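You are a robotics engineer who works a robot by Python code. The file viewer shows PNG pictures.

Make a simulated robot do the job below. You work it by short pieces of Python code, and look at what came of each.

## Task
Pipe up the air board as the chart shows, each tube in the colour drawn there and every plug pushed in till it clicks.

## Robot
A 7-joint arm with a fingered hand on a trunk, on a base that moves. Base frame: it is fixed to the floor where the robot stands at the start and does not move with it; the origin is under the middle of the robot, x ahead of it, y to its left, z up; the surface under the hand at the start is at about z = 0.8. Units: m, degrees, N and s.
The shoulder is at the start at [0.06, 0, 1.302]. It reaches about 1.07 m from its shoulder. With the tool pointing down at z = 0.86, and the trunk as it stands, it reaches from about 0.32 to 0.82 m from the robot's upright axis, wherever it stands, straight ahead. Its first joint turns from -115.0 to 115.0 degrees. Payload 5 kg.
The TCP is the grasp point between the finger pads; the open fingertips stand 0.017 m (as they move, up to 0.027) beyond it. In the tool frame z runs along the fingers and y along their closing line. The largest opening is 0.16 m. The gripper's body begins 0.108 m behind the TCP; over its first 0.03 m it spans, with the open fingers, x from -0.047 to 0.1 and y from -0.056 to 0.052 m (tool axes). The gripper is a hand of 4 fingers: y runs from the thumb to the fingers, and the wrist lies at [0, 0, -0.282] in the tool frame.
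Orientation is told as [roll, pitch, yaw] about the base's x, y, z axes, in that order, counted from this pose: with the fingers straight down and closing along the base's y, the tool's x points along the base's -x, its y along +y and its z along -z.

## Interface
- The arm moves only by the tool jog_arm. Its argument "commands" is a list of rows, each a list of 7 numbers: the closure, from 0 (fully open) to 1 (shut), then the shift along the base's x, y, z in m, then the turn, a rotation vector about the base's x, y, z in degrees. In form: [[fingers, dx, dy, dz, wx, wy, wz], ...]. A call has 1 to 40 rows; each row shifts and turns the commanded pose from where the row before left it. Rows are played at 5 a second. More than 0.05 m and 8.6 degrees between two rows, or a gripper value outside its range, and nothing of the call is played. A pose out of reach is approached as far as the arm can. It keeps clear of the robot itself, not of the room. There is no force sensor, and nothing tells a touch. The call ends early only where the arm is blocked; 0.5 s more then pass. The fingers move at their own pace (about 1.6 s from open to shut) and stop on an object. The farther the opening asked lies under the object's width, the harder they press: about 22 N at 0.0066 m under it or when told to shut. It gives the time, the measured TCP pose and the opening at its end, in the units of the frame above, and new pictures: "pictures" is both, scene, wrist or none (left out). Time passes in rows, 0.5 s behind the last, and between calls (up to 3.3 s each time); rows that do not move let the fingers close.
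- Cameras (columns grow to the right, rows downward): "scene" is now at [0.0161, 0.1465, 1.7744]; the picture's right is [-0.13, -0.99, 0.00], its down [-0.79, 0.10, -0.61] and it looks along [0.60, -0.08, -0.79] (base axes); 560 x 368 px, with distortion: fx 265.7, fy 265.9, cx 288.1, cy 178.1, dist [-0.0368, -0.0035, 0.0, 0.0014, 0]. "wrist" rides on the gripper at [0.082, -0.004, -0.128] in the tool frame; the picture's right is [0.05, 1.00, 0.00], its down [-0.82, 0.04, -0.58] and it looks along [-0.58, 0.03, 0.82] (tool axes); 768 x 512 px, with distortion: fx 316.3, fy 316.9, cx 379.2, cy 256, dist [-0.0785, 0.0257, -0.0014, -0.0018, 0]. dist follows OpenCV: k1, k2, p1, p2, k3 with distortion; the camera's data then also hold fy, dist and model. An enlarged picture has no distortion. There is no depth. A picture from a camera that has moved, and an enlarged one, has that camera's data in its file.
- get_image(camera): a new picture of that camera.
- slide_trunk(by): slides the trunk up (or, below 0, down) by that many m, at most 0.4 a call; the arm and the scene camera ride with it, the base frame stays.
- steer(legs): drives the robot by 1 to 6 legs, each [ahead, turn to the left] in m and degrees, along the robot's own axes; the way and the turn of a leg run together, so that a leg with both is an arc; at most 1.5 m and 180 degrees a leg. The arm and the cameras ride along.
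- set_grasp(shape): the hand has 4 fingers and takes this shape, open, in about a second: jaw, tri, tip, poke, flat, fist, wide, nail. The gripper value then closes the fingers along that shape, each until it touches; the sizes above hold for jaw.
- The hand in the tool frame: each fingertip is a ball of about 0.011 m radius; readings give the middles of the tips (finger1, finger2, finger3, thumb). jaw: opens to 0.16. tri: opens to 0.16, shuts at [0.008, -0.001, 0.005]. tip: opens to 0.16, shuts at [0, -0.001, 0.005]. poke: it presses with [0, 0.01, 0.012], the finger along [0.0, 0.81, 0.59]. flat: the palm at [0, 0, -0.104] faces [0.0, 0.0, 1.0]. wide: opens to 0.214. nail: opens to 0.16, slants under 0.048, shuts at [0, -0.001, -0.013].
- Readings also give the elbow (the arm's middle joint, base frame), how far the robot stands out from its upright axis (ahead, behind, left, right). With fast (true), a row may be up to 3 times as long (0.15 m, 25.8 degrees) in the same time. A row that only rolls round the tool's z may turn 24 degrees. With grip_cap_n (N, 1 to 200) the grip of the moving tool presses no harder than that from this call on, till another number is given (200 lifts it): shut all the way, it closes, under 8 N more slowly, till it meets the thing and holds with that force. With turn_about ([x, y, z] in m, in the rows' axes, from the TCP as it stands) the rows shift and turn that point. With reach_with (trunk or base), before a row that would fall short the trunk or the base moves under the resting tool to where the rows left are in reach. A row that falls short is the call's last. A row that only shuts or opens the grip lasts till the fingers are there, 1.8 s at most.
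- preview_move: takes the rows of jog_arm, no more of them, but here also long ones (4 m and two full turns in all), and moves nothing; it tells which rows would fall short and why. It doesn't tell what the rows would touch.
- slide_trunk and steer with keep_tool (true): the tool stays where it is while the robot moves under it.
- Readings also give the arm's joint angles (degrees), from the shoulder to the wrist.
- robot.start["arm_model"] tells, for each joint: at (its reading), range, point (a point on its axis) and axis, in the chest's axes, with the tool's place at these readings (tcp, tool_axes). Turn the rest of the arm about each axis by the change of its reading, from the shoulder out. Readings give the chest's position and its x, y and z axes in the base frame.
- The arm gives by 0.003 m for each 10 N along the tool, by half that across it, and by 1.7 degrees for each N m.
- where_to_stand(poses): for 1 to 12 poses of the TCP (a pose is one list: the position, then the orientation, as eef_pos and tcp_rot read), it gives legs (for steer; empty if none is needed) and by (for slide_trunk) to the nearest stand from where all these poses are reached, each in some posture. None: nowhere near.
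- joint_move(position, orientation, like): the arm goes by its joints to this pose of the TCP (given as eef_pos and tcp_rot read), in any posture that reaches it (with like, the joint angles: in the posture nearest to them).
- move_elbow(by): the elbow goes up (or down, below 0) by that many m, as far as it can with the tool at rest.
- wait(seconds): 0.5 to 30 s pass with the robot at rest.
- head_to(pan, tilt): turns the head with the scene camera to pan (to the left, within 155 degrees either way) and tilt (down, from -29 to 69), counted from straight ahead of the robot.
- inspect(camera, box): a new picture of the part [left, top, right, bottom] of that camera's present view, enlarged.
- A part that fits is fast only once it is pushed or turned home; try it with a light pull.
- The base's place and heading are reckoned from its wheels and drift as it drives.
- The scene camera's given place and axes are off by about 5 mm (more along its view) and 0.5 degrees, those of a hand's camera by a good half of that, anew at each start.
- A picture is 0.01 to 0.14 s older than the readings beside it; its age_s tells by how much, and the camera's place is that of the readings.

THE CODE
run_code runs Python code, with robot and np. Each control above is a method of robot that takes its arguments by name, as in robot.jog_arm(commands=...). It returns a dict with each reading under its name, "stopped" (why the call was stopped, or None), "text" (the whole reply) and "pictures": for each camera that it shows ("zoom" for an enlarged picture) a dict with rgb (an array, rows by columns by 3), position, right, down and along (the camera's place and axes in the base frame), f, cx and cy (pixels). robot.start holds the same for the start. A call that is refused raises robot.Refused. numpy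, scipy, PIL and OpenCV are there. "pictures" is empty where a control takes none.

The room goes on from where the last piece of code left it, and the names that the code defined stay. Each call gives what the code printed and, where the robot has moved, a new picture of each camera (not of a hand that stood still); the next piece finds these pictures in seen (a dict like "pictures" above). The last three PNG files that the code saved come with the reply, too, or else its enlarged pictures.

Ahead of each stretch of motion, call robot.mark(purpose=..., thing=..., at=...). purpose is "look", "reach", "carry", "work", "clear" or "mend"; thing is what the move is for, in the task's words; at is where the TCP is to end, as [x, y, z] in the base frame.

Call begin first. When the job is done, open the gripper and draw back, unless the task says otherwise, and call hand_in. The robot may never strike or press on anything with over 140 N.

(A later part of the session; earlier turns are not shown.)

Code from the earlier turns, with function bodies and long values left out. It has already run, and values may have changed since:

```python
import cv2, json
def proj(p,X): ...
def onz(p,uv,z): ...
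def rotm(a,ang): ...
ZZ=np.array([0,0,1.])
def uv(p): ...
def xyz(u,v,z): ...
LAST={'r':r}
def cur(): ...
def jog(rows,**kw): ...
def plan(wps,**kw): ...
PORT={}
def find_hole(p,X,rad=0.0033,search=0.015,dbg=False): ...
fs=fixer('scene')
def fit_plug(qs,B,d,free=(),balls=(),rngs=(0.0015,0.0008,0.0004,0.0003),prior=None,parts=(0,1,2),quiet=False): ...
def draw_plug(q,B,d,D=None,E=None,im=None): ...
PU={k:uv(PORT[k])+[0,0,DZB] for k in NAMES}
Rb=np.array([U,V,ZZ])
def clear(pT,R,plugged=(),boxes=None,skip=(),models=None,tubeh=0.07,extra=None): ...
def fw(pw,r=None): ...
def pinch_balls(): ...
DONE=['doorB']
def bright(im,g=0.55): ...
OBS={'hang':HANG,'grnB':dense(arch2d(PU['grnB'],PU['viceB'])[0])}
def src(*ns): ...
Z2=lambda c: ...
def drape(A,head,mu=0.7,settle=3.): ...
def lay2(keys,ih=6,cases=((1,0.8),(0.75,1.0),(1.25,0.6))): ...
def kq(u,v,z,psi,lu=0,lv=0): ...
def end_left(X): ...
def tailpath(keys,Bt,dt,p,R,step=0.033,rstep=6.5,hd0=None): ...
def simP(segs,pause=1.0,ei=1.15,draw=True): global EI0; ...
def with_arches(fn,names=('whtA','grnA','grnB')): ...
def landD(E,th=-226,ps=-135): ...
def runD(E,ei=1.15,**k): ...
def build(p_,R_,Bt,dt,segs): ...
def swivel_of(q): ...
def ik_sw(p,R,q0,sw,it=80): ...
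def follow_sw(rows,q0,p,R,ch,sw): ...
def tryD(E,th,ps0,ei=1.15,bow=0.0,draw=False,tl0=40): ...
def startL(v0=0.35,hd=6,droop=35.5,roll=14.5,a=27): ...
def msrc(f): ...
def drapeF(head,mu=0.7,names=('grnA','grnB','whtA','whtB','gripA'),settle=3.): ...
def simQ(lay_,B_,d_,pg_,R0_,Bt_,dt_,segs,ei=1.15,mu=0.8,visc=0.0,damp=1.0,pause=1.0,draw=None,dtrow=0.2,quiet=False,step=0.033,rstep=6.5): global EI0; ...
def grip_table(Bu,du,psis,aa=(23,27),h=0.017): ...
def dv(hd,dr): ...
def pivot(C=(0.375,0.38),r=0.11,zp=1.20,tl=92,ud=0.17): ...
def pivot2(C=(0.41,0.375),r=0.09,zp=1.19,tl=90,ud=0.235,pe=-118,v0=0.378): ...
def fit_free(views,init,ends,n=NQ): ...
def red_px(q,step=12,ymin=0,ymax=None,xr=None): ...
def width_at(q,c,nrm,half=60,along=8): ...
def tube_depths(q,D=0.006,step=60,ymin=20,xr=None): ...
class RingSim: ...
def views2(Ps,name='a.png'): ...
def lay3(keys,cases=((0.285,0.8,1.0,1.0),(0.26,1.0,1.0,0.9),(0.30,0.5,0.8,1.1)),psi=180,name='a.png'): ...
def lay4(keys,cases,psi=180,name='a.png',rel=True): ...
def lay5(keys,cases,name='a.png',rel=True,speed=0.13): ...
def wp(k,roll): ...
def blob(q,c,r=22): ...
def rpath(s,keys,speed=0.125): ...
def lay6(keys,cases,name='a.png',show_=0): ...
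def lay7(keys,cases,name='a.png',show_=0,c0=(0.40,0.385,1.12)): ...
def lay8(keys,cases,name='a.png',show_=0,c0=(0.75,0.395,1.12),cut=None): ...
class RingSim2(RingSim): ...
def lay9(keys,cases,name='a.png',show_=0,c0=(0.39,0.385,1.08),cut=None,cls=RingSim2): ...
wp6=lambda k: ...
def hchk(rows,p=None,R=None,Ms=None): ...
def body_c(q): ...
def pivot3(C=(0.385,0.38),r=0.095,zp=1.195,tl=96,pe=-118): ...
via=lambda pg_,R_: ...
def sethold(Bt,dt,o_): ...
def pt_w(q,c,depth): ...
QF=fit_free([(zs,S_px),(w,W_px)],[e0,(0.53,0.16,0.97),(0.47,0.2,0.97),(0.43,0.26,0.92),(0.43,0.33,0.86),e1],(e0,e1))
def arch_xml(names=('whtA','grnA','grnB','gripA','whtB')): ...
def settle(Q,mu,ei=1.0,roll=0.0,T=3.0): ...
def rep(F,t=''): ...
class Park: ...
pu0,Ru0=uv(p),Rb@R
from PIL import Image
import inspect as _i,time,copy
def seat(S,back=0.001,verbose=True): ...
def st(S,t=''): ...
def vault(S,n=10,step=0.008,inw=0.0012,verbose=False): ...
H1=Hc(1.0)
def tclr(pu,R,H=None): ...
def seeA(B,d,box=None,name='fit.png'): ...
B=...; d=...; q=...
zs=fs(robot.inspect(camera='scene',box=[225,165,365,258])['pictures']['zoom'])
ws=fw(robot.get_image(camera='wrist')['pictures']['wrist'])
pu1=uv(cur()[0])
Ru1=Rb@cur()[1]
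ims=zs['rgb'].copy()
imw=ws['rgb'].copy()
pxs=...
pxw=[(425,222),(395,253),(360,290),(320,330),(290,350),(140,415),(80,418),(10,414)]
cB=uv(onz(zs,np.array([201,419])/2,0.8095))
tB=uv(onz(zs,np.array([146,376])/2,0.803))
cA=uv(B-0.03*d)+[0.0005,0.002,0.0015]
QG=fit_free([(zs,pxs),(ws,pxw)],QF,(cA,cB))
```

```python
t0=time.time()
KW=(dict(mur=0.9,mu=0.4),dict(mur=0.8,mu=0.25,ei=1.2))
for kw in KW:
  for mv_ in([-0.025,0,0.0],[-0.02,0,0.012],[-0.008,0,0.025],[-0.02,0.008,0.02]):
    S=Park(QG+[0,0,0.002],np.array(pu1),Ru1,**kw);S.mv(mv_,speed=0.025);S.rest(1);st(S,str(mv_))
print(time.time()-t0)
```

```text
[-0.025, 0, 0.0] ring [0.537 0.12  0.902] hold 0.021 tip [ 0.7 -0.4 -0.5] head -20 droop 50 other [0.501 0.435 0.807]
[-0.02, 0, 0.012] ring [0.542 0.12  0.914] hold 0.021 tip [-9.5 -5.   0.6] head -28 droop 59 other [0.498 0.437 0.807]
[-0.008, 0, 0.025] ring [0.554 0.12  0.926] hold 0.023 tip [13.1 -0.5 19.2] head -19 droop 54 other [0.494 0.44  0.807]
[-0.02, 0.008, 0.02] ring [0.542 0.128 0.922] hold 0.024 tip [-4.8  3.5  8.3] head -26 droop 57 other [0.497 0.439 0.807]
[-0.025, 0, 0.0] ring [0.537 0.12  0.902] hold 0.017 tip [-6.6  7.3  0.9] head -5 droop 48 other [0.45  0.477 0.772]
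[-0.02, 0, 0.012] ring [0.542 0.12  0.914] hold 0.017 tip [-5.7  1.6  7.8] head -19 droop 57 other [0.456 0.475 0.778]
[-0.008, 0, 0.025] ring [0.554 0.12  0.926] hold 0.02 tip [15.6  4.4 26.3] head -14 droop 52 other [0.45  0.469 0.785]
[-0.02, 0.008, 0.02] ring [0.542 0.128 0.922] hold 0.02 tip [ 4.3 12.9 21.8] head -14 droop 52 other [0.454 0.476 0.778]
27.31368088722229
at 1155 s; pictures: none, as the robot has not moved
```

```python
def ringmv(dpu,R=None,step=0.005,purpose='mend',thing='guide the red plug\'s pin into port P with the finger ring',pred=None):
    global B,d,q
    p,R0=cur();R=R0 if R is None else R;pn=p+Rb.T@np.array(dpu);print('clear',clear(uv(pn),R,DONE,models=[H1]),tclr(uv(pn),R))
    rows=plan([(pn,R,1)],step=step,rstep=2.5)
    robot.mark(purpose=purpose,thing=thing,at=list(map(float,pn)));jog(rows,grip_cap_n=22)
    Bp,dp=pred if pred is not None else (B+Rb.T@np.array(dpu),d)
    B,d,q=seeA(Bp,dp)
dn_=Rb.T@np.array([np.cos(np.radians(54))*np.cos(np.radians(-22)),np.cos(np.radians(54))*np.sin(np.radians(-22)),-np.sin(np.radians(54))])
ringmv([-0.016,0.001,0.008],pred=(PORT['P']+Rb.T@np.array([0.003,0,0.003])-0.0129*dn_,dn_))
```

```text
clear (np.float64(0.0063380729218708), 'f3', 'plug redB') 0
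t 1156.3 stop None uvz [0.5472 0.1209 0.91  ] rot [0.2, -40.1, -90.5] open 0.0 q [-20.4, 79.1, 43.7, 65.0, 150.2, -115.1, -68.0] chest [-0.0769, 0.0002, 1.2845]
sc 124 B [0.5919 0.1211 0.8747] head -17 droop 52 tip-P mm [ 7.7 -1.5  3.6] ring [0.5472 0.1209 0.91  ]
at 1156 s; pictures: scene, wrist, fit.png
```

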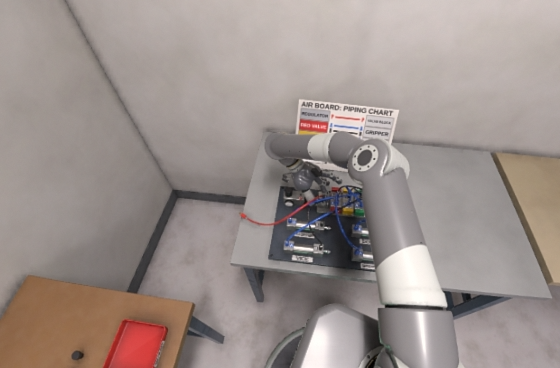

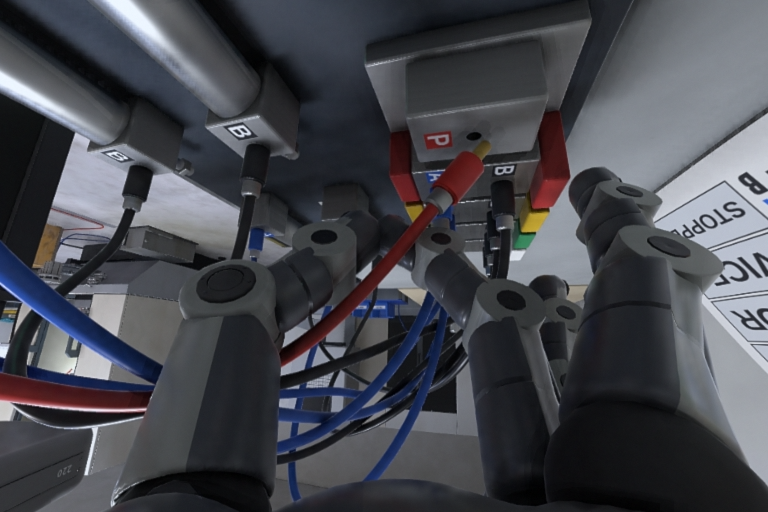

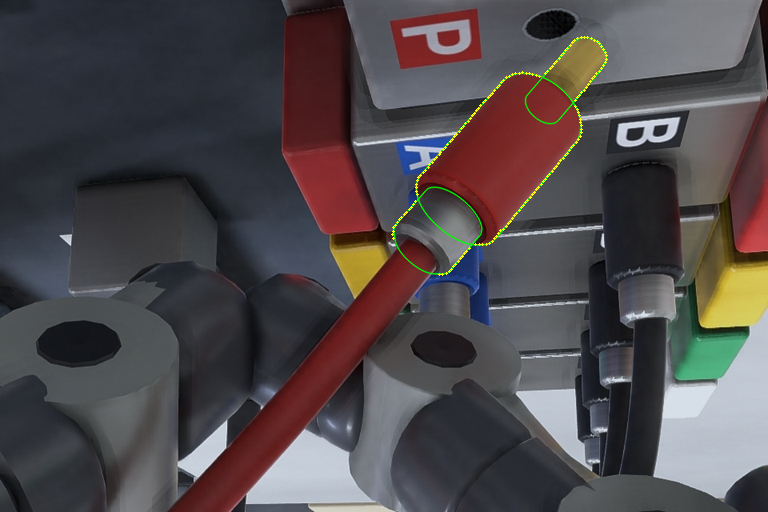

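```python
zb=fw(robot.inspect(camera='wrist',box=[410,110,538,225])['pictures']['zoom'])
h=find_hole(zb,PORT['P']);print(h);Xh=onz(zb,h['px'],PORT['P'][2]);print(uv(Xh),PU['P'])
B_,d_,D_,E_=fit_plug([zb],B,d,balls=pinch_balls(),rngs=(0.0008,0.0004,0.0003));print(((Rb@(B_+0.0129*d_-Xh))*1e3).round(1),Rb@d_)
rr=Rb@(B_-zb['position']);print(rr/np.linalg.norm(rr))
Image.fromarray(bright(zb['rgb'],0.7)).save('a.png')
zs=fs(robot.inspect(camera='scene',box=[225,165,365,258])['pictures']['zoom']);Image.fromarray(zs['rgb']).resize((1120,740)).save('b.png')
```

```text
{'px': array([378.5777, 124.0702]), 'rad': np.float64(0.0034329782177565525), 'rms': 5.169408667991397e-05, 'n': 40, 'score': 0.6559290885925293}
[0.5937 0.1208 0.861 ] [0.5919 0.1203 0.861 ]
plug fit n [[43, 110, 27]] med res 0.25 inl 0.98
[ 5.8 -1.9  3.7] [ 0.5913 -0.1814 -0.7858]
[ 0.0173 -0.8632 -0.5046]
at 1156 s; pictures: a.png, b.png
```

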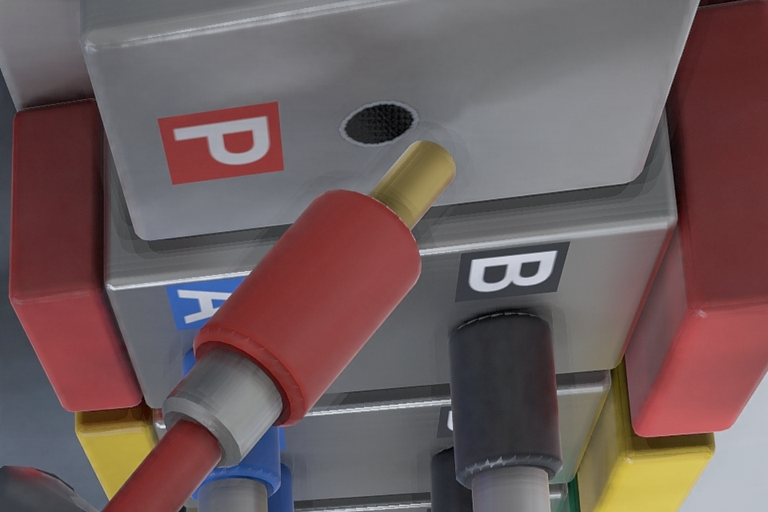

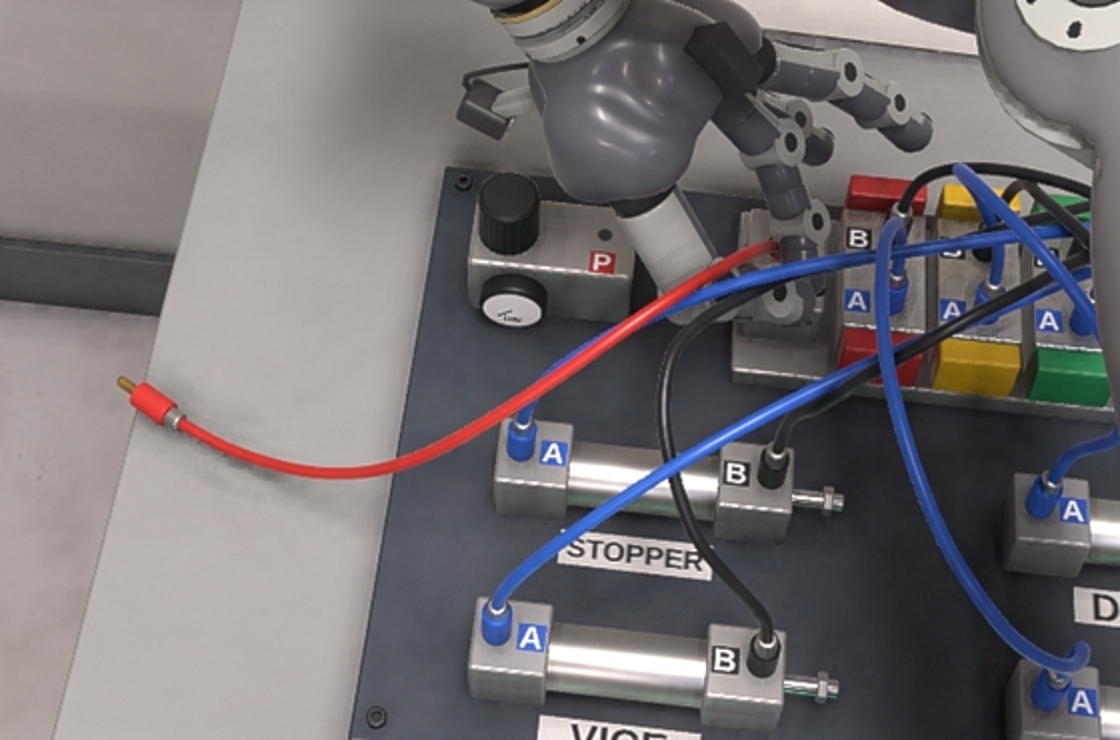

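```python
def relh():
    global Xh
    h=find_hole(q,PORT['P']+Rb.T@np.array([0.0018,0.0005,0]),search=0.004)
    if h is not None and h['score']>0.4: Xh=onz(q,h['px'],PORT['P'][2]);print('hole',uv(Xh),round(h['score'],2))
    e=Rb@(B+0.0129*d-Xh);rr=Rb@(B-q['position']);rr/=np.linalg.norm(rr);print('tip-hole',(e*1e3).round(1),'debiased',((e-0.003*rr)*1e3).round(1))
def seeA2(Bp,dp,name='fit.png'):
    w=fw(LAST['r']['pictures']['wrist']) if 'wrist' in LAST['r'].get('pictures',{}) else fw(robot.get_image(camera='wrist')['pictures']['wrist'])
    c=proj(w,Bp-0.006*dp);x0=int(np.clip(c[0]-90,0,768-180));y0=int(np.clip(c[1]-60,0,512-120));return seeA(Bp,dp,box=[x0,y0,x0+180,y0+120],name=name)
def ringmv(dpu,R=None,step=0.004,purpose='mend',thing='guide the red plug\'s pin into port P with the finger ring',pred=None):
    global B,d,q
    p,R0=cur();R=R0 if R is None else R;pn=p+Rb.T@np.array(dpu);print('clear',clear(uv(pn),R,DONE,models=[H1]),tclr(uv(pn),R))
    rows=plan([(pn,R,1)],step=step,rstep=2.5)
    robot.mark(purpose=purpose,thing=thing,at=list(map(float,pn)));jog(rows,grip_cap_n=22)
    Bp,dp=pred if pred is not None else (B+Rb.T@np.array(dpu),d)
    B,d,q=seeA2(Bp,dp);relh()
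ringmv([-0.0075,0.0,-0.003])
```

```text
clear (np.float64(0.00020441237903157973), 'f3', 'plug redB') 1
t 1157.6 stop None uvz [0.5407 0.1205 0.906 ] rot [0.2, -40.1, -90.4] open 0.0 q [-19.8, 78.7, 43.6, 67.0, 149.7, -114.1, -67.4] chest [-0.0768, 0.0003, 1.2846]
sc 134 B [0.5867 0.1207 0.8695] head -16 droop 52 tip-P mm [ 2.5 -1.7 -1.5] ring [0.5407 0.1205 0.906 ]
tip-hole [ 0.7 -2.3 -1.5] debiased [0.6 0.3 0. ]
at 1158 s; pictures: scene, wrist, fit.png
```

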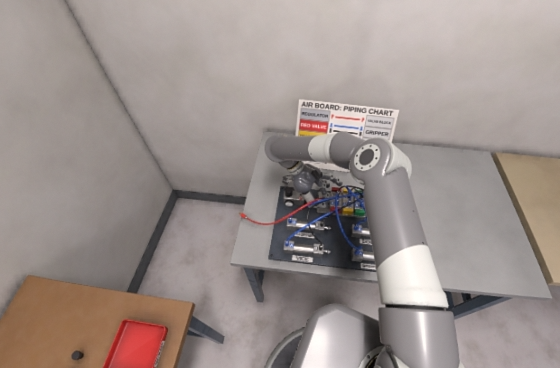

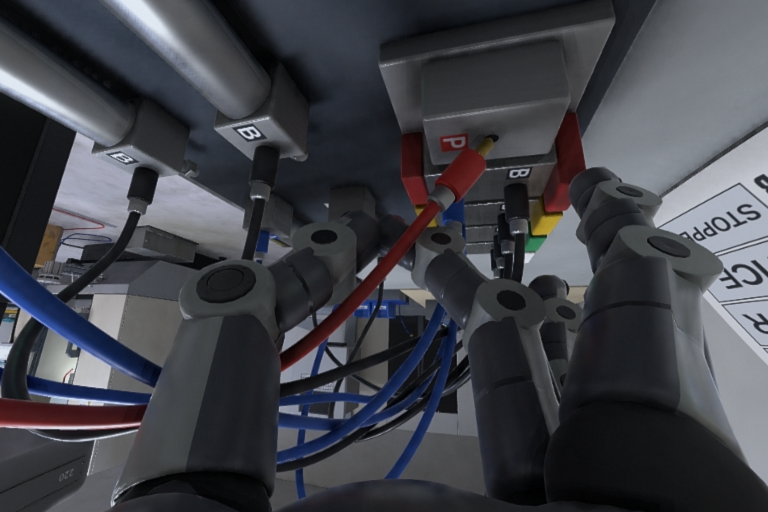

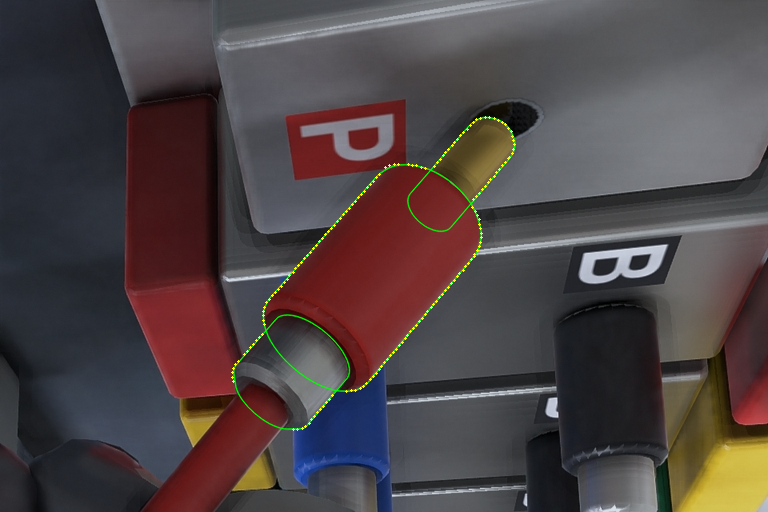

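```python
ringmv([0.0035,-0.0005,-0.004],step=0.003,pred=(B+0.002*d,d))
```

```text
clear (np.float64(0.004105838906076036), 'f3', 'plug redB') 6
t 1158.8 stop None uvz [0.541  0.1208 0.903 ] rot [0.1, -40.1, -90.4] open 0.0 q [-20.1, 79.4, 43.5, 65.9, 149.5, -114.1, -67.8] chest [-0.0769, 0.0003, 1.2846]
sc 125 B [0.5858 0.1216 0.8691] head -17 droop 53 tip-P mm [ 1.4 -0.9 -2.1] ring [0.541  0.1208 0.903 ]
tip-hole [-0.4 -1.5 -2.1] debiased [-0.5  1.1 -0.6]
at 1160 s; pictures: scene, wrist, fit.png
```

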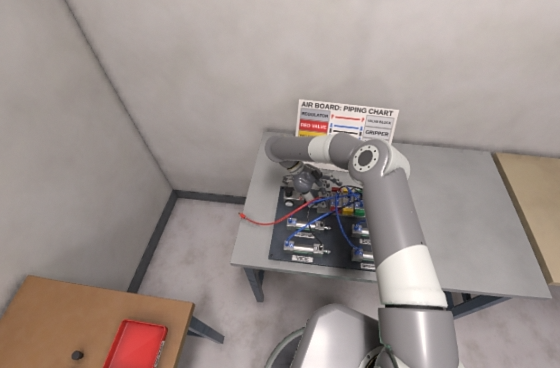

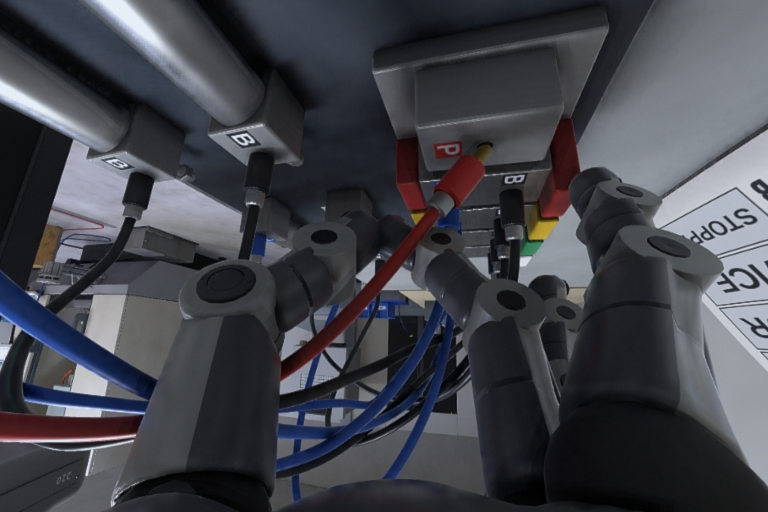

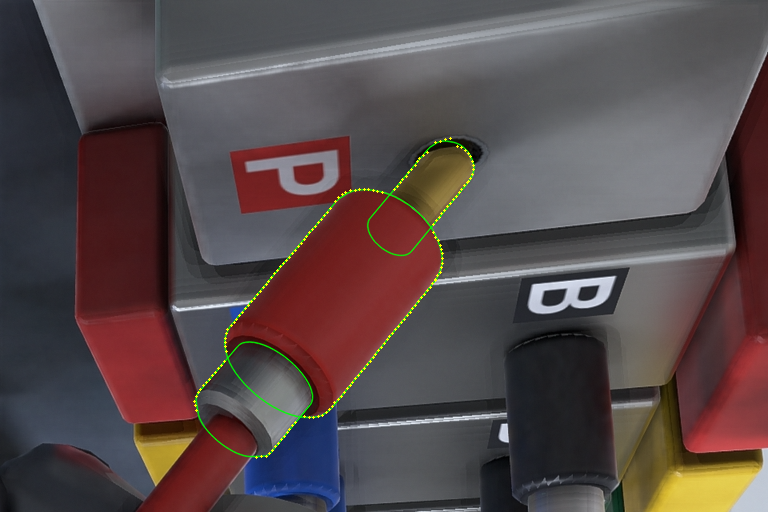

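```python
def predrot(ang,sink=0.001):
    tip=B+0.0129*d;ax=np.cross(d,-ZZ);ax/=np.linalg.norm(ax);dn=rotm(ax,np.radians(ang))@d;return tip+sink*dn-0.0129*dn,dn
ringmv([0.008,-0.002,0.001],step=0.003,pred=predrot(4))
```

```text
clear (np.float64(0.008366686099411819), 'f3', 'plug redB') 4
t 1161.0 stop None uvz [0.5503 0.1175 0.9039] rot [0.2, -40.1, -90.4] open 0.0 q [-20.4, 80.0, 43.5, 63.9, 149.6, -114.7, -68.9] chest [-0.0769, 0.0003, 1.2846]
sc 123 B [0.5895 0.1201 0.8697] head -16 droop 59 tip-P mm [ 4.  -2.  -2.4] ring [0.5503 0.1175 0.9039]
tip-hole [ 2.1 -2.6 -2.4] debiased [ 2.2  0.  -0.9]
at 1162 s; pictures: scene, wrist, fit.png
```

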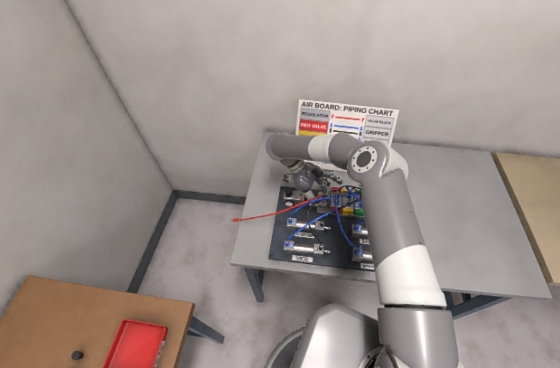

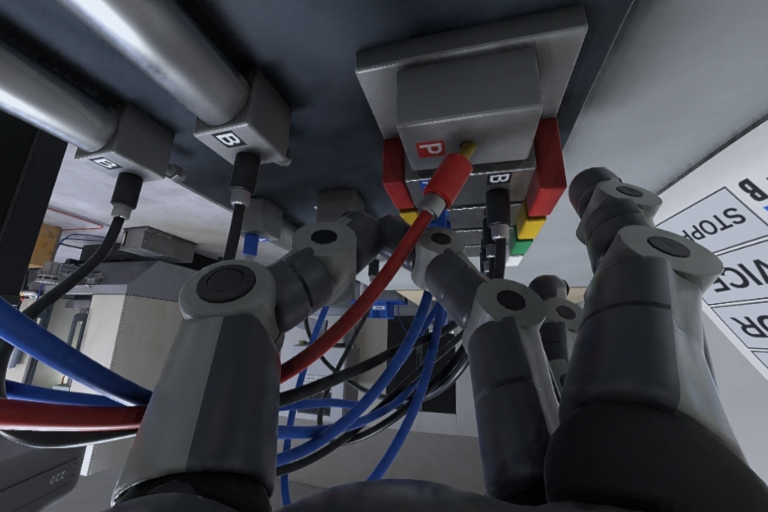

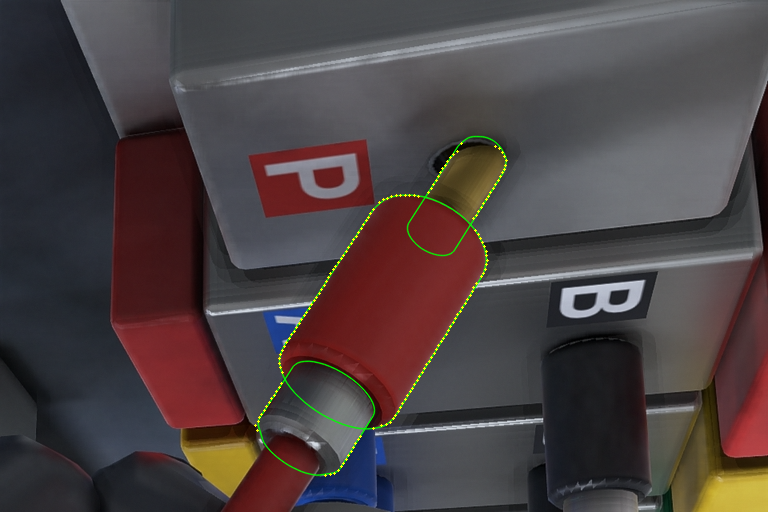

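```python
zb=fw(robot.inspect(camera='wrist',box=[410,110,538,195])['pictures']['zoom']);Image.fromarray(bright(zb['rgb'],0.7)).save('a.png')
zs=fs(robot.inspect(camera='scene',box=[215,165,365,265])['pictures']['zoom']);Image.fromarray(zs['rgb']).resize((1120,746)).save('b.png')
B,d,q=seeA2(B,d);relh()
```

```text
sc 125 B [0.5895 0.1201 0.8696] head -17 droop 59 tip-P mm [ 3.9 -2.1 -2.4] ring [0.5503 0.1175 0.9039]
tip-hole [ 2.1 -2.6 -2.4] debiased [ 2.2 -0.  -0.9]
at 1162 s; pictures: a.png, b.png, fit.png
```

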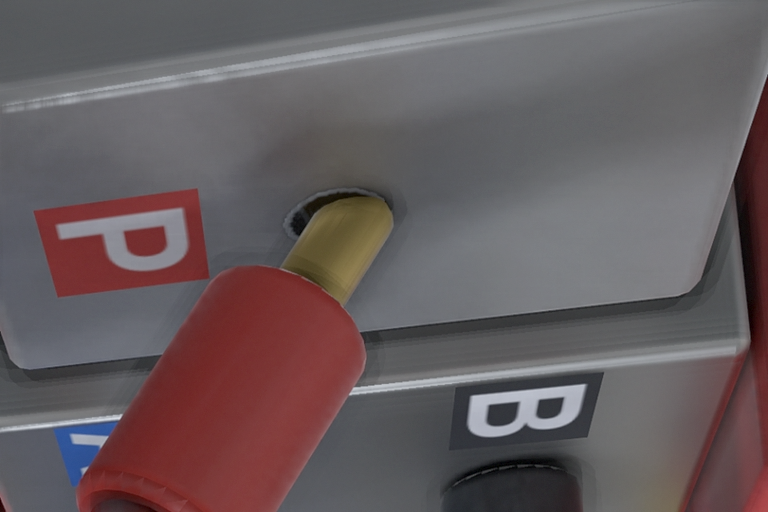

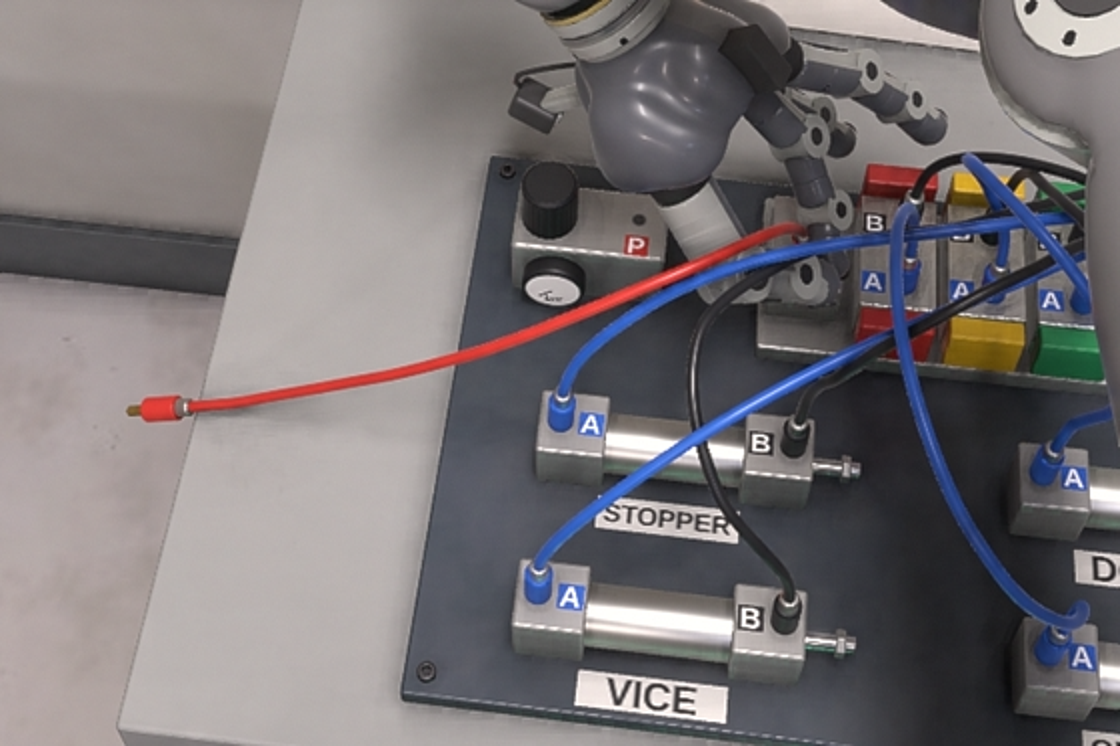

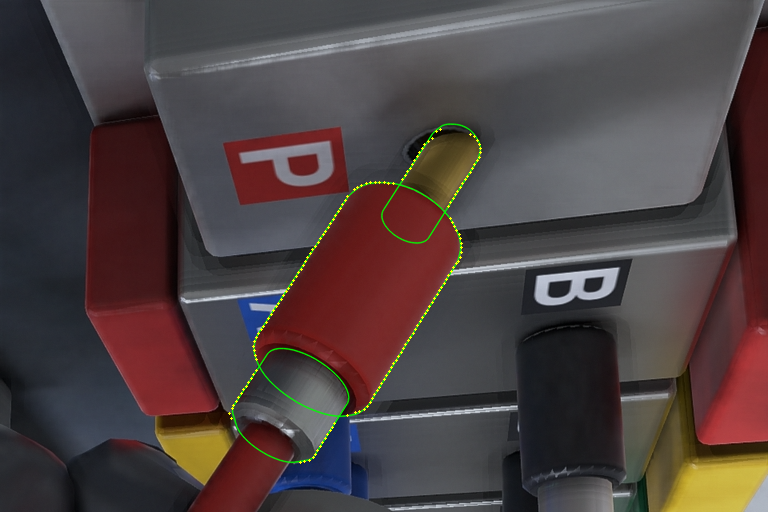

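```python
import io,contextlib,textwrap
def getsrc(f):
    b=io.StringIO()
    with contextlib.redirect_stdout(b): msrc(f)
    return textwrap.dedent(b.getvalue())
s_=getsrc(Park.__init__)
s_=s_.replace("roll=0.0003,dz=0.0):","roll=0.0003,dz=0.0,ch=0.0016):")
s_=s_.replace("""<geom type="capsule" fromto="0 0 %f 0 0 %f" size="0.0029" mass="1e-5" %s/>'%(sg*0.008,sg*0.03,MP0,G,sg*0.03,sg*0.0402,G)""","""<geom type="mesh" mesh="pin%d" mass="1e-5" %s/>'%(sg*0.008,sg*0.03,MP0,G,sg+1,G)
    th_=np.linspace(0,2*np.pi,20,endpoint=False);AS='<asset>'+''.join('<mesh name="pin%d" vertex="%s"/>'%(sg+1,' '.join(F([r*np.cos(t),r*np.sin(t),sg*z]) for r,z in((0.0029,0.03),(0.0029,0.0429-ch),(0.0029-ch,0.0429)) for t in th_)) for sg in(-1,1))+'</asset>'""")
s_=s_.replace("""from_xml_string('<mujoco><option""","""from_xml_string('<mujoco>'+AS+'<option""").replace("""</equality></mujoco>'%(mu,roll,w))""","""</equality></mujoco>'%(mu,roll,w))""")
ns={};exec(s_,globals(),ns)
class Park2(Park): pass
Park2.__init__=ns['__init__']
ws=fw(robot.get_image(camera='wrist')['pictures']['wrist'])
k_=zs['rgb'].shape[1]/1120
pxs=np.array([(200,405),(260,397),(330,386),(400,372),(470,354),(540,329),(600,305),(660,281),(720,256),(770,234),(800,229)])*k_
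pxw=[(420,222),(395,260),(360,305),(320,348),(290,372),(130,418),(70,416),(10,413)]
cB=uv(onz(zs,np.array([192,407])*k_,0.803));print(cB)
cA=uv(B-0.03*d)+[-0.0018,0.002,0.0015]
QH=fit_free([(zs,pxs),(ws,pxw)],QG,(cA,cB));print(QH.round(3))
pu2=uv(cur()[0])+[-0.001,0,0];Ru2=Rb@cur()[1]
for kw in(dict(mur=0.9,mu=0.3),dict(mur=0.9,mu=0.3,ch=0.0004)):
    S=Park2(QH+[0,0,0.001],np.array(pu2),Ru2,**kw);print(kw);st(S,'0');S.rest(2);P,_=st(S,'rest')
views2([(QH,(255,0,0)),(P,(0,160,0))]+[(v,(0,0,255)) for k,v in OBS.items() if k in('whtA','whtB','grnA','grnB')])
```

```text
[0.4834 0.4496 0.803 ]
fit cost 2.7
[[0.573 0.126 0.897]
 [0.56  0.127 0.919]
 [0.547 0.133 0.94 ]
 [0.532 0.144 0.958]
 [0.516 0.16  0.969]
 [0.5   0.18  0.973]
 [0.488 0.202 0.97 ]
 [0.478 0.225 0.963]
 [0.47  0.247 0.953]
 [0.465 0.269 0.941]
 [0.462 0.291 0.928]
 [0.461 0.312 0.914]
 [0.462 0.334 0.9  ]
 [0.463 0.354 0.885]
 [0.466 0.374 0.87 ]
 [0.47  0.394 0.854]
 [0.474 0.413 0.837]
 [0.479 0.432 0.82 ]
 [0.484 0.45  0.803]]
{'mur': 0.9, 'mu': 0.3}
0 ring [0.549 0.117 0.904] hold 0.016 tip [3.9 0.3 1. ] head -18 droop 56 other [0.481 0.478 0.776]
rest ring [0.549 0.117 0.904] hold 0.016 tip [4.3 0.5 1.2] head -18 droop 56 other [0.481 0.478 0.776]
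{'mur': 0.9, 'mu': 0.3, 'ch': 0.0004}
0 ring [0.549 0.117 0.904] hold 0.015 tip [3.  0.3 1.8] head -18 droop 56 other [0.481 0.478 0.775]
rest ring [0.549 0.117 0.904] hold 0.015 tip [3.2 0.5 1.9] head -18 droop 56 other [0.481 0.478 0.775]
at 1162 s; pictures: a.png
```

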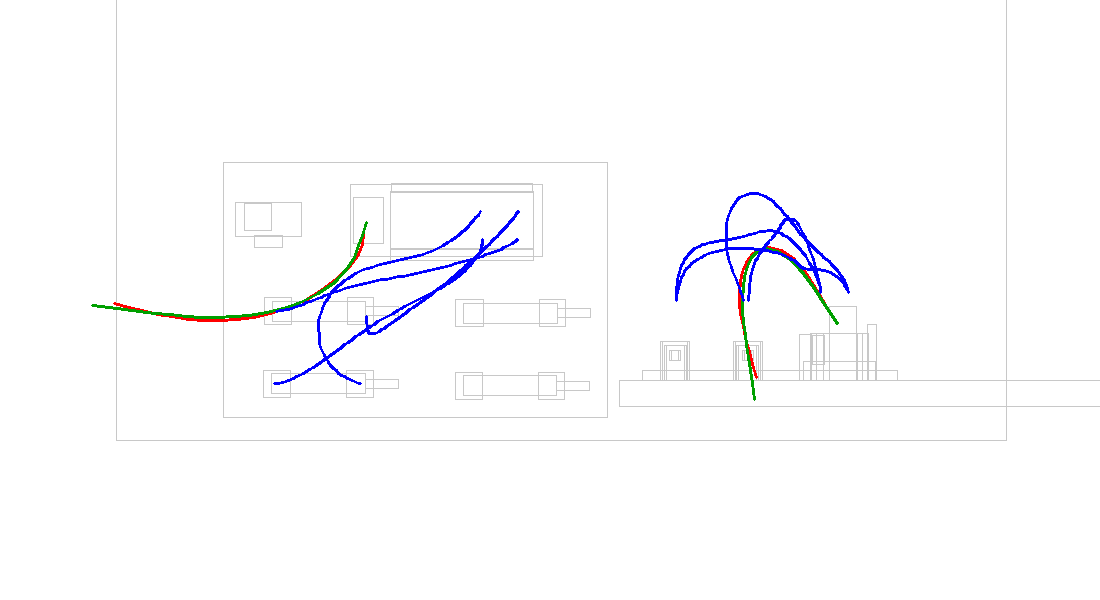

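```python
t0=time.time()
for ch in(0.0016,0.0004):
  for inw in(0.0012,0.004):
    S=Park2(QH+[-0.002,0,0.001],np.array(pu2)+[-0.002,0,0],Ru2,mur=0.9,mu=0.3,ch=ch);print('ch',ch,'inw',inw);st(S,'0');S.mv([-0.002,0,-0.004]);st(S,'seat');vault(S,n=9,inw=inw,verbose=True);S.release();S.rest(1.5);st(S,'rel')
print(time.time()-t0)
```

```text
ch 0.0016 inw 0.0012
0 ring [0.547 0.117 0.904] hold 0.014 tip [-0.   0.2  1.5] head -19 droop 57 other [0.479 0.478 0.775]
seat ring [0.545 0.117 0.9  ] hold 0.015 tip [ 0.7 -0.1 -0.8] head -18 droop 53 other [0.478 0.478 0.773]
0 ring [0.552 0.115 0.904] hold 0.014 tip [ 3.3 -1.9  0.6] head -19 droop 58 other [0.476 0.48  0.775]
1 ring [0.559 0.113 0.907] hold 0.014 tip [ 9.3 -4.1  3.5] head -19 droop 59 other [0.474 0.477 0.778]
rel ring [0.559 0.113 0.907] hold 0.0 tip [-36.8  76.2 -42.1] head -81 droop 1 other [0.486 0.51  0.548]
ch 0.0016 inw 0.004
0 ring [0.547 0.117 0.904] hold 0.014 tip [-0.   0.2  1.5] head -19 droop 57 other [0.479 0.478 0.775]
seat ring [0.545 0.117 0.9  ] hold 0.015 tip [ 0.7 -0.1 -0.8] head -18 droop 53 other [0.478 0.478 0.773]
0 ring [0.554 0.115 0.901] hold 0.014 tip [ 1.6 -0.4 -3.2] head -15 droop 61 other [0.476 0.48  0.774]
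1 ring [0.562 0.112 0.902] hold 0.009 tip [ 1.4 -0.2 -3.9] head -8 droop 67 other [0.475 0.48  0.774]
2 ring [0.571 0.111 0.901] hold 0.006 tip [ 1.4 -0.2 -4. ] head -6 droop 68 other [0.474 0.481 0.771]
3 ring [0.58  0.11  0.901] hold 0.003 tip [ 1.  -0.2 -5.9] head -9 droop 76 other [0.473 0.483 0.771]
4 ring [0.589 0.109 0.899] hold 0.003 tip [ 0.6 -0.3 -9.5] head -28 droop 85 other [0.472 0.483 0.773]
5 ring [0.596 0.105 0.895] hold 0.003 tip [ -0.1  -0.5 -12.4] head -159 droop 87 other [0.472 0.482 0.775]
rel ring [0.596 0.105 0.895] hold 0.0 tip [  0.3  -0.7 -11.9] head -66 droop 84 other [0.477 0.502 0.726]
ch 0.0004 inw 0.0012
0 ring [0.547 0.117 0.904] hold 0.014 tip [0.6 0.4 2.2] head -19 droop 57 other [0.479 0.478 0.775]
seat ring [0.545 0.117 0.9  ] hold 0.015 tip [ 0.5 -0.  -0.5] head -18 droop 54 other [0.478 0.479 0.772]
0 ring [0.552 0.115 0.904] hold 0.014 tip [ 3.5 -1.7  1.1] head -18 droop 58 other [0.476 0.48  0.775]
1 ring [0.559 0.113 0.907] hold 0.014 tip [ 9.6 -3.9  4. ] head -18 droop 58 other [0.474 0.477 0.778]
rel ring [0.559 0.113 0.907] hold 0.238 tip [  -92.9   767.9 -2201.8] head 100 droop 32 other [ 0.577  0.434 -1.41 ]
ch 0.0004 inw 0.004
0 ring [0.547 0.117 0.904] hold 0.014 tip [0.6 0.4 2.2] head -19 droop 57 other [0.479 0.478 0.775]
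seat ring [0.545 0.117 0.9  ] hold 0.015 tip [ 0.5 -0.  -0.5] head -18 droop 54 other [0.478 0.479 0.772]
0 ring [0.554 0.115 0.901] hold 0.012 tip [ 1.  -0.3 -2.3] head -16 droop 62 other [0.476 0.48  0.774]
1 ring [0.562 0.112 0.902] hold 0.008 tip [ 0.9 -0.2 -2.8] head -8 droop 67 other [0.475 0.481 0.773]
2 ring [0.571 0.111 0.901] hold 0.005 tip [ 0.9 -0.2 -2.9] head -6 droop 67 other [0.474 0.482 0.77 ]
3 ring [0.58  0.11  0.901] hold 0.002 tip [ 0.7 -0.2 -4.7] head -10 droop 76 other [0.473 0.483 0.77 ]
4 ring [0.589 0.109 0.899] hold 0.002 tip [ 0.5 -0.3 -8.2] head -29 droop 85 other [0.471 0.484 0.772]
5 ring [0.596 0.105 0.895] hold 0.003 tip [  0.   -0.5 -12.2] head -146 droop 87 other [0.473 0.482 0.775]
rel ring [0.596 0.105 0.895] hold 0.0 tip [  0.2  -0.6 -11.9] head -68 droop 84 other [0.477 0.501 0.727]
16.660306930541992
at 1162 s; pictures: none, as the robot has not moved
```

```python
ringmv([-0.002,0.0005,-0.0055],step=0.003,pred=predrot(-3,0.001))
```

```text
clear (np.float64(0.007576827879964129), 'f3', 'plug redB') 9
t 1162.7 stop None uvz [0.547  0.1175 0.8996] rot [0.2, -40.1, -90.5] open 0.0 q [-20.4, 80.3, 43.3, 64.3, 149.1, -114.2, -68.6] chest [-0.0769, 0.0004, 1.2846]
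sc 122 B [0.5879 0.1205 0.8696] head -14 droop 53 tip-P mm [ 3.5 -1.6 -1.7] ring [0.547  0.1175 0.8996]
tip-hole [ 1.7 -2.2 -1.7] debiased [ 1.7  0.5 -0.3]
at 1163 s; pictures: scene, wrist, fit.png
```

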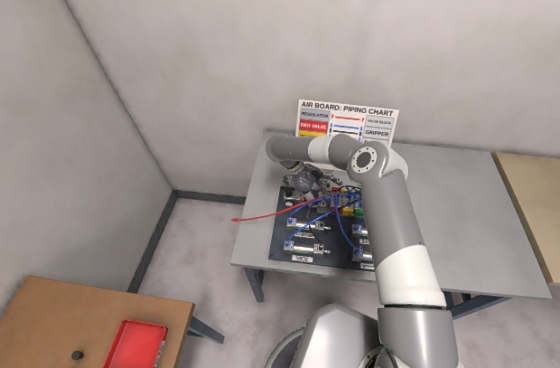

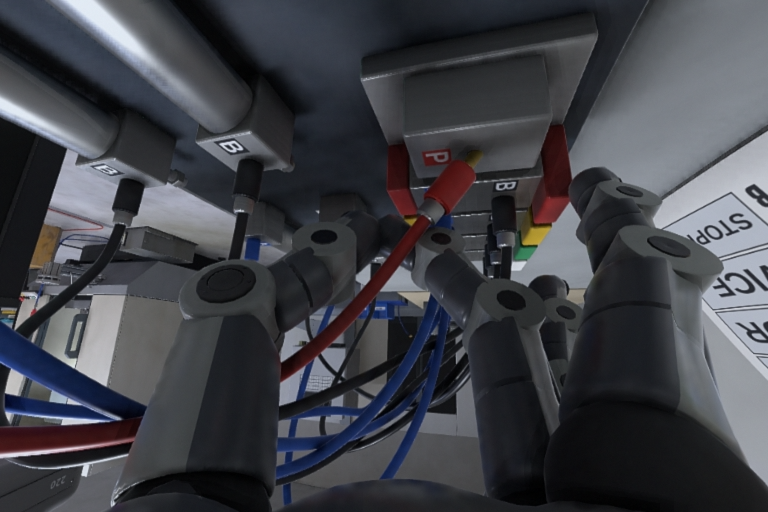

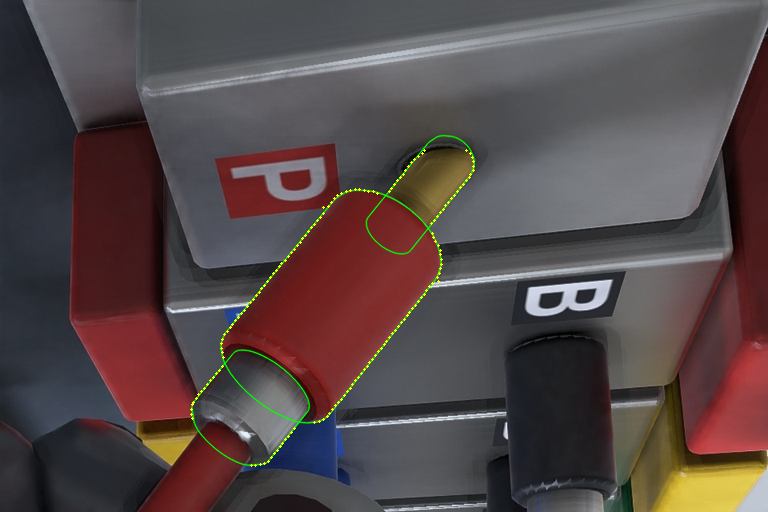

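```python
ringmv([0.010,-0.002,-0.0005],step=0.003,pred=predrot(8,0.001))
```

```text
clear (np.float64(0.0107058663354059), 'f1', 'bcap') 8
t 1164.1 stop None uvz [0.5582 0.1184 0.898 ] rot [0.2, -40.1, -90.5] open 0.0 q [-21.0, 81.3, 43.3, 61.2, 149.3, -115.0, -70.0] chest [-0.0769, 0.0004, 1.2846]
sc 127 B [0.5891 0.1223 0.8691] head -17 droop 57 tip-P mm [ 3.9 -0.  -2.7] ring [0.5582 0.1184 0.898 ]
tip-hole [ 2.1 -0.6 -2.7] debiased [ 2.3  2.  -1.3]
at 1165 s; pictures: scene, wrist, fit.png
```

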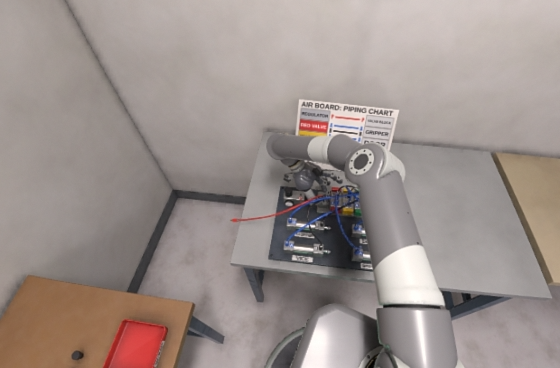

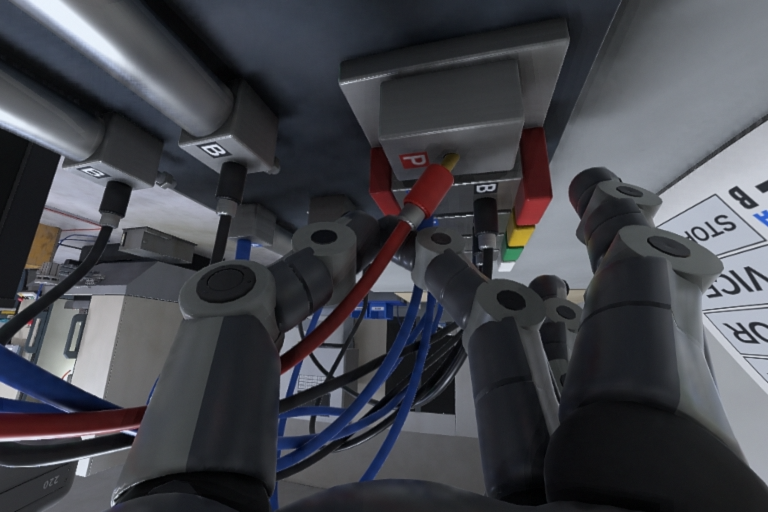

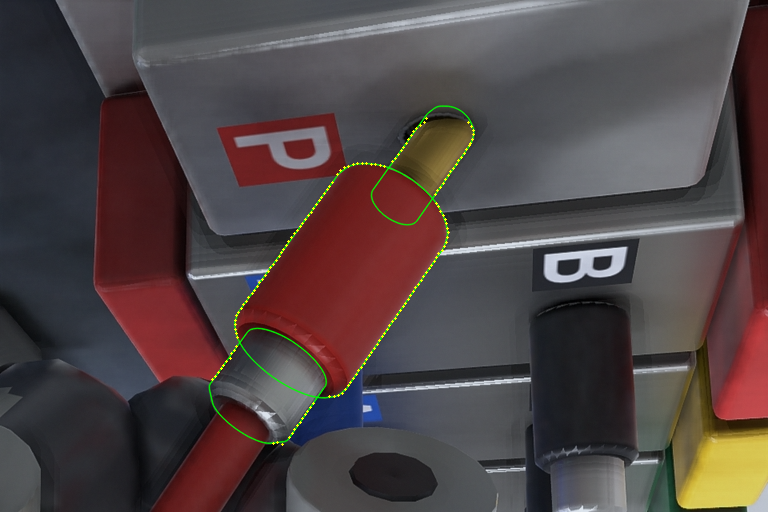

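```python
ringmv([0.010,-0.004,0.001],step=0.003,pred=predrot(7,0.001))
```

```text
clear (np.float64(0.01899681946043716), 'f1', 'bcap') 13
t 1166.5 stop None uvz [0.5681 0.1136 0.8999] rot [0.2, -40.1, -90.4] open 0.0 q [-21.1, 81.9, 43.2, 58.9, 149.2, -115.7, -71.4] chest [-0.077, 0.0003, 1.2846]
sc 121 B [0.5904 0.121  0.8708] head -14 droop 63 tip-P mm [ 4.1 -0.7 -1.7] ring [0.5681 0.1136 0.8999]
tip-hole [ 2.3 -1.2 -1.7] debiased [ 2.7  1.3 -0.2]
at 1167 s; pictures: scene, wrist, fit.png
```

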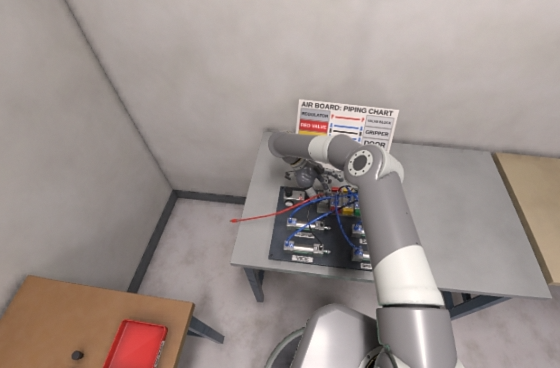

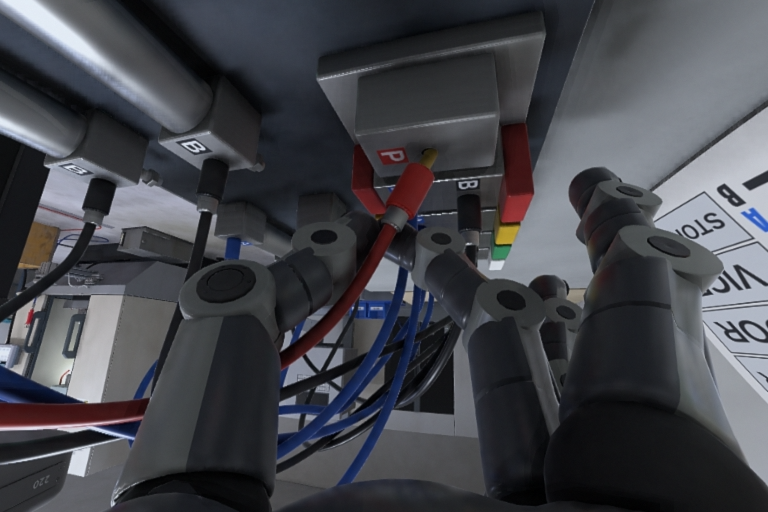

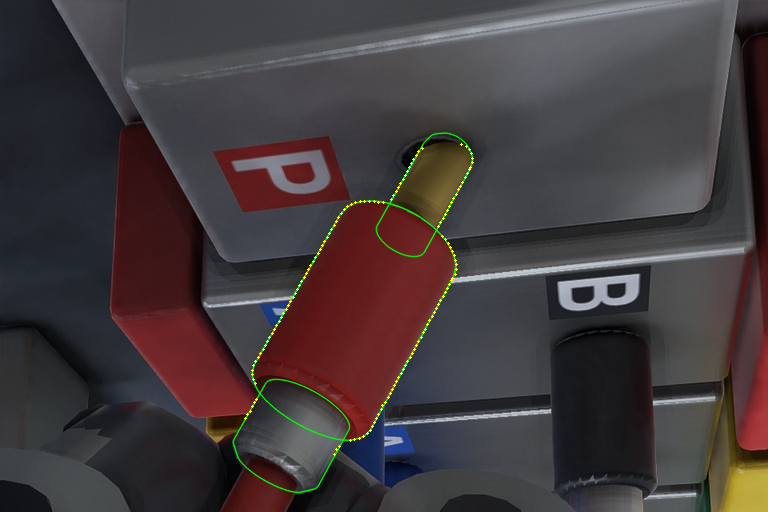

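```python
def ballrel():
    for b in pinch_balls():
        c=np.array(b[0]) if len(b)==2 else np.array(b[:3]);e=c-B;a=-e@d;rad=e+a*d;print('ball',uv(c),'axial %.1f radial %.1f'%(a*1e3,np.linalg.norm(rad)*1e3),(Rb@rad*1e3).round(1))
ballrel();print({k:LAST['r'][k] for k in LAST['r'] if 'tip' in k or 'finger' in k})
zb=fw(robot.inspect(camera='wrist',box=[290,130,530,290])['pictures']['zoom']);Image.fromarray(bright(zb['rgb'],0.6)).save('a.png')
zc=fw(robot.inspect(camera='wrist',box=[370,120,498,205])['pictures']['zoom']);Image.fromarray(bright(zc['rgb'],0.6)).save('b.png')
```

```text
ball [0.5715 0.1063 0.896 ] axial 29.2 radial 18.9 [ -6.2 -17.9  -0.8]
ball [0.5577 0.1129 0.8985] axial 38.1 radial 21.2 [-16.1 -12.2  -6.4]
{'fingertips': [[0.03, 0.0946, 0.0037], [0.0, 0.0055, 0.0068], [-0.0301, 0.0953, 0.0039], [-0.0001, -0.0097, 0.0036]]}
at 1170 s; pictures: a.png, b.png
```

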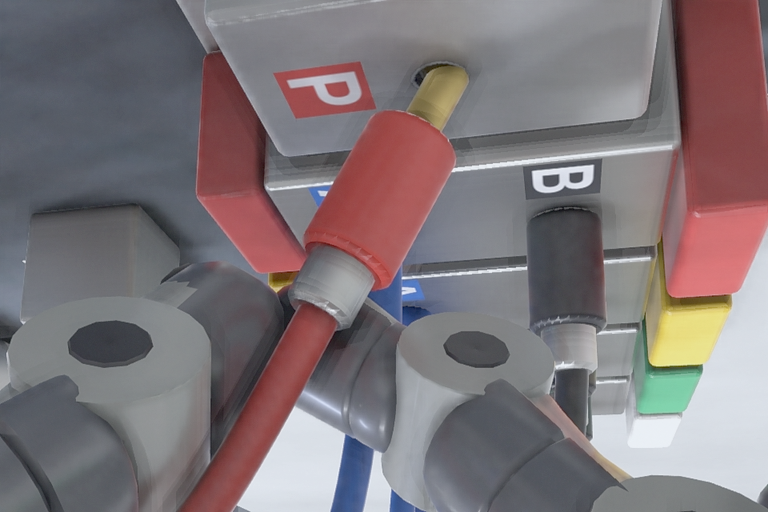

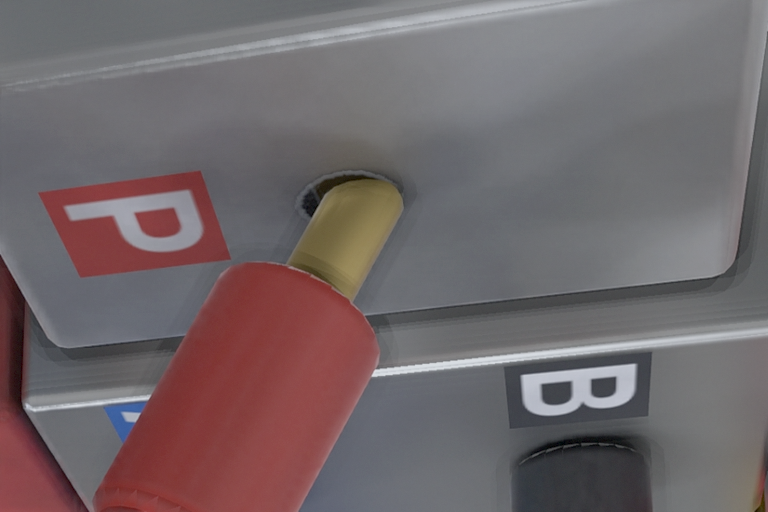

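```python
from scipy.ndimage import map_coordinates
def ringfit(z,X0,r0=0.0037,show=None):
    im=z['rgb'].astype(float);g=cv2.GaussianBlur(im.mean(2),(0,0),0.8);yel=cv2.dilate(((im[...,0]-im[...,2]>12)).astype(np.uint8),np.ones((7,7),np.uint8))>0
    th=np.linspace(0,2*np.pi,72,endpoint=False);best=None
    def sc(x,r):
        o=[]
        for rr in(r,r-0.0007,r+0.0007): 
            c=proj(z,x+rr*np.c_[np.cos(th),np.sin(th),0*th]);o.append(map_coordinates(g,[c[:,1],c[:,0]],order=1))
            if rr==r: m=~yel[np.clip(c[:,1].astype(int),0,g.shape[0]-1),np.clip(c[:,0].astype(int),0,g.shape[1]-1)]
        return np.clip(np.minimum(o[0]-o[1],(o[0]-o[2])*2),-10,25)[m].sum()
    for st_,n in((0.0003,10),(0.00005,6)):
        for i in range(-n,n+1):
            for j in range(-n,n+1):
                x=X0+[i*st_,j*st_,0];s=sc(x,r0)
                if best is None or s>best[0]: best=(s,x)
        X0=best[1]
    return best
def depth_in(z,B,d,name='b.png'):
    s,X=ringfit(z,Xh);B_,d_,D_,E_=fit_plug([z],B,d,balls=pinch_balls(),rngs=(0.0008,0.0004,0.0003),quiet=True)
    tip=B_+0.0129*d_;e=Rb@(tip-X);rr=Rb@(tip-z['position']);rr/=np.linalg.norm(rr);du=Rb@d_
    k=(du[1]/max(np.hypot(*du[:2]),0.2)*e[0]*1.0-e[1])/rr[1]
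    print('ring score %.0f'%s,uv(X),'tip-hole raw',(e*1e3).round(1),'in-plane',((e+k*rr)*1e3).round(1),'head %.0f droop %.1f'%(np.degrees(np.arctan2(du[1],du[0])),np.degrees(np.arcsin(-du[2]))))
    im=bright(z['rgb'],0.7).copy();th=np.linspace(0,2*np.pi,24)
    for c in proj(z,X+0.0037*np.c_[np.cos(th),np.sin(th),0*th]): cv2.circle(im,(int(round(c[0])),int(round(c[1]))),1,(0,255,255),-1)
    Image.fromarray(draw_plug(z,B_,d_,im=im)).save(name);return X
X=depth_in(q,B,d)
```

```text
ring score 88 [0.5941 0.1204 0.861 ] tip-hole raw [ 1.9 -0.9 -1.7] in-plane [ 1.9 -0.5 -1.4] head -14 droop 63.4
at 1170 s; pictures: b.png
```

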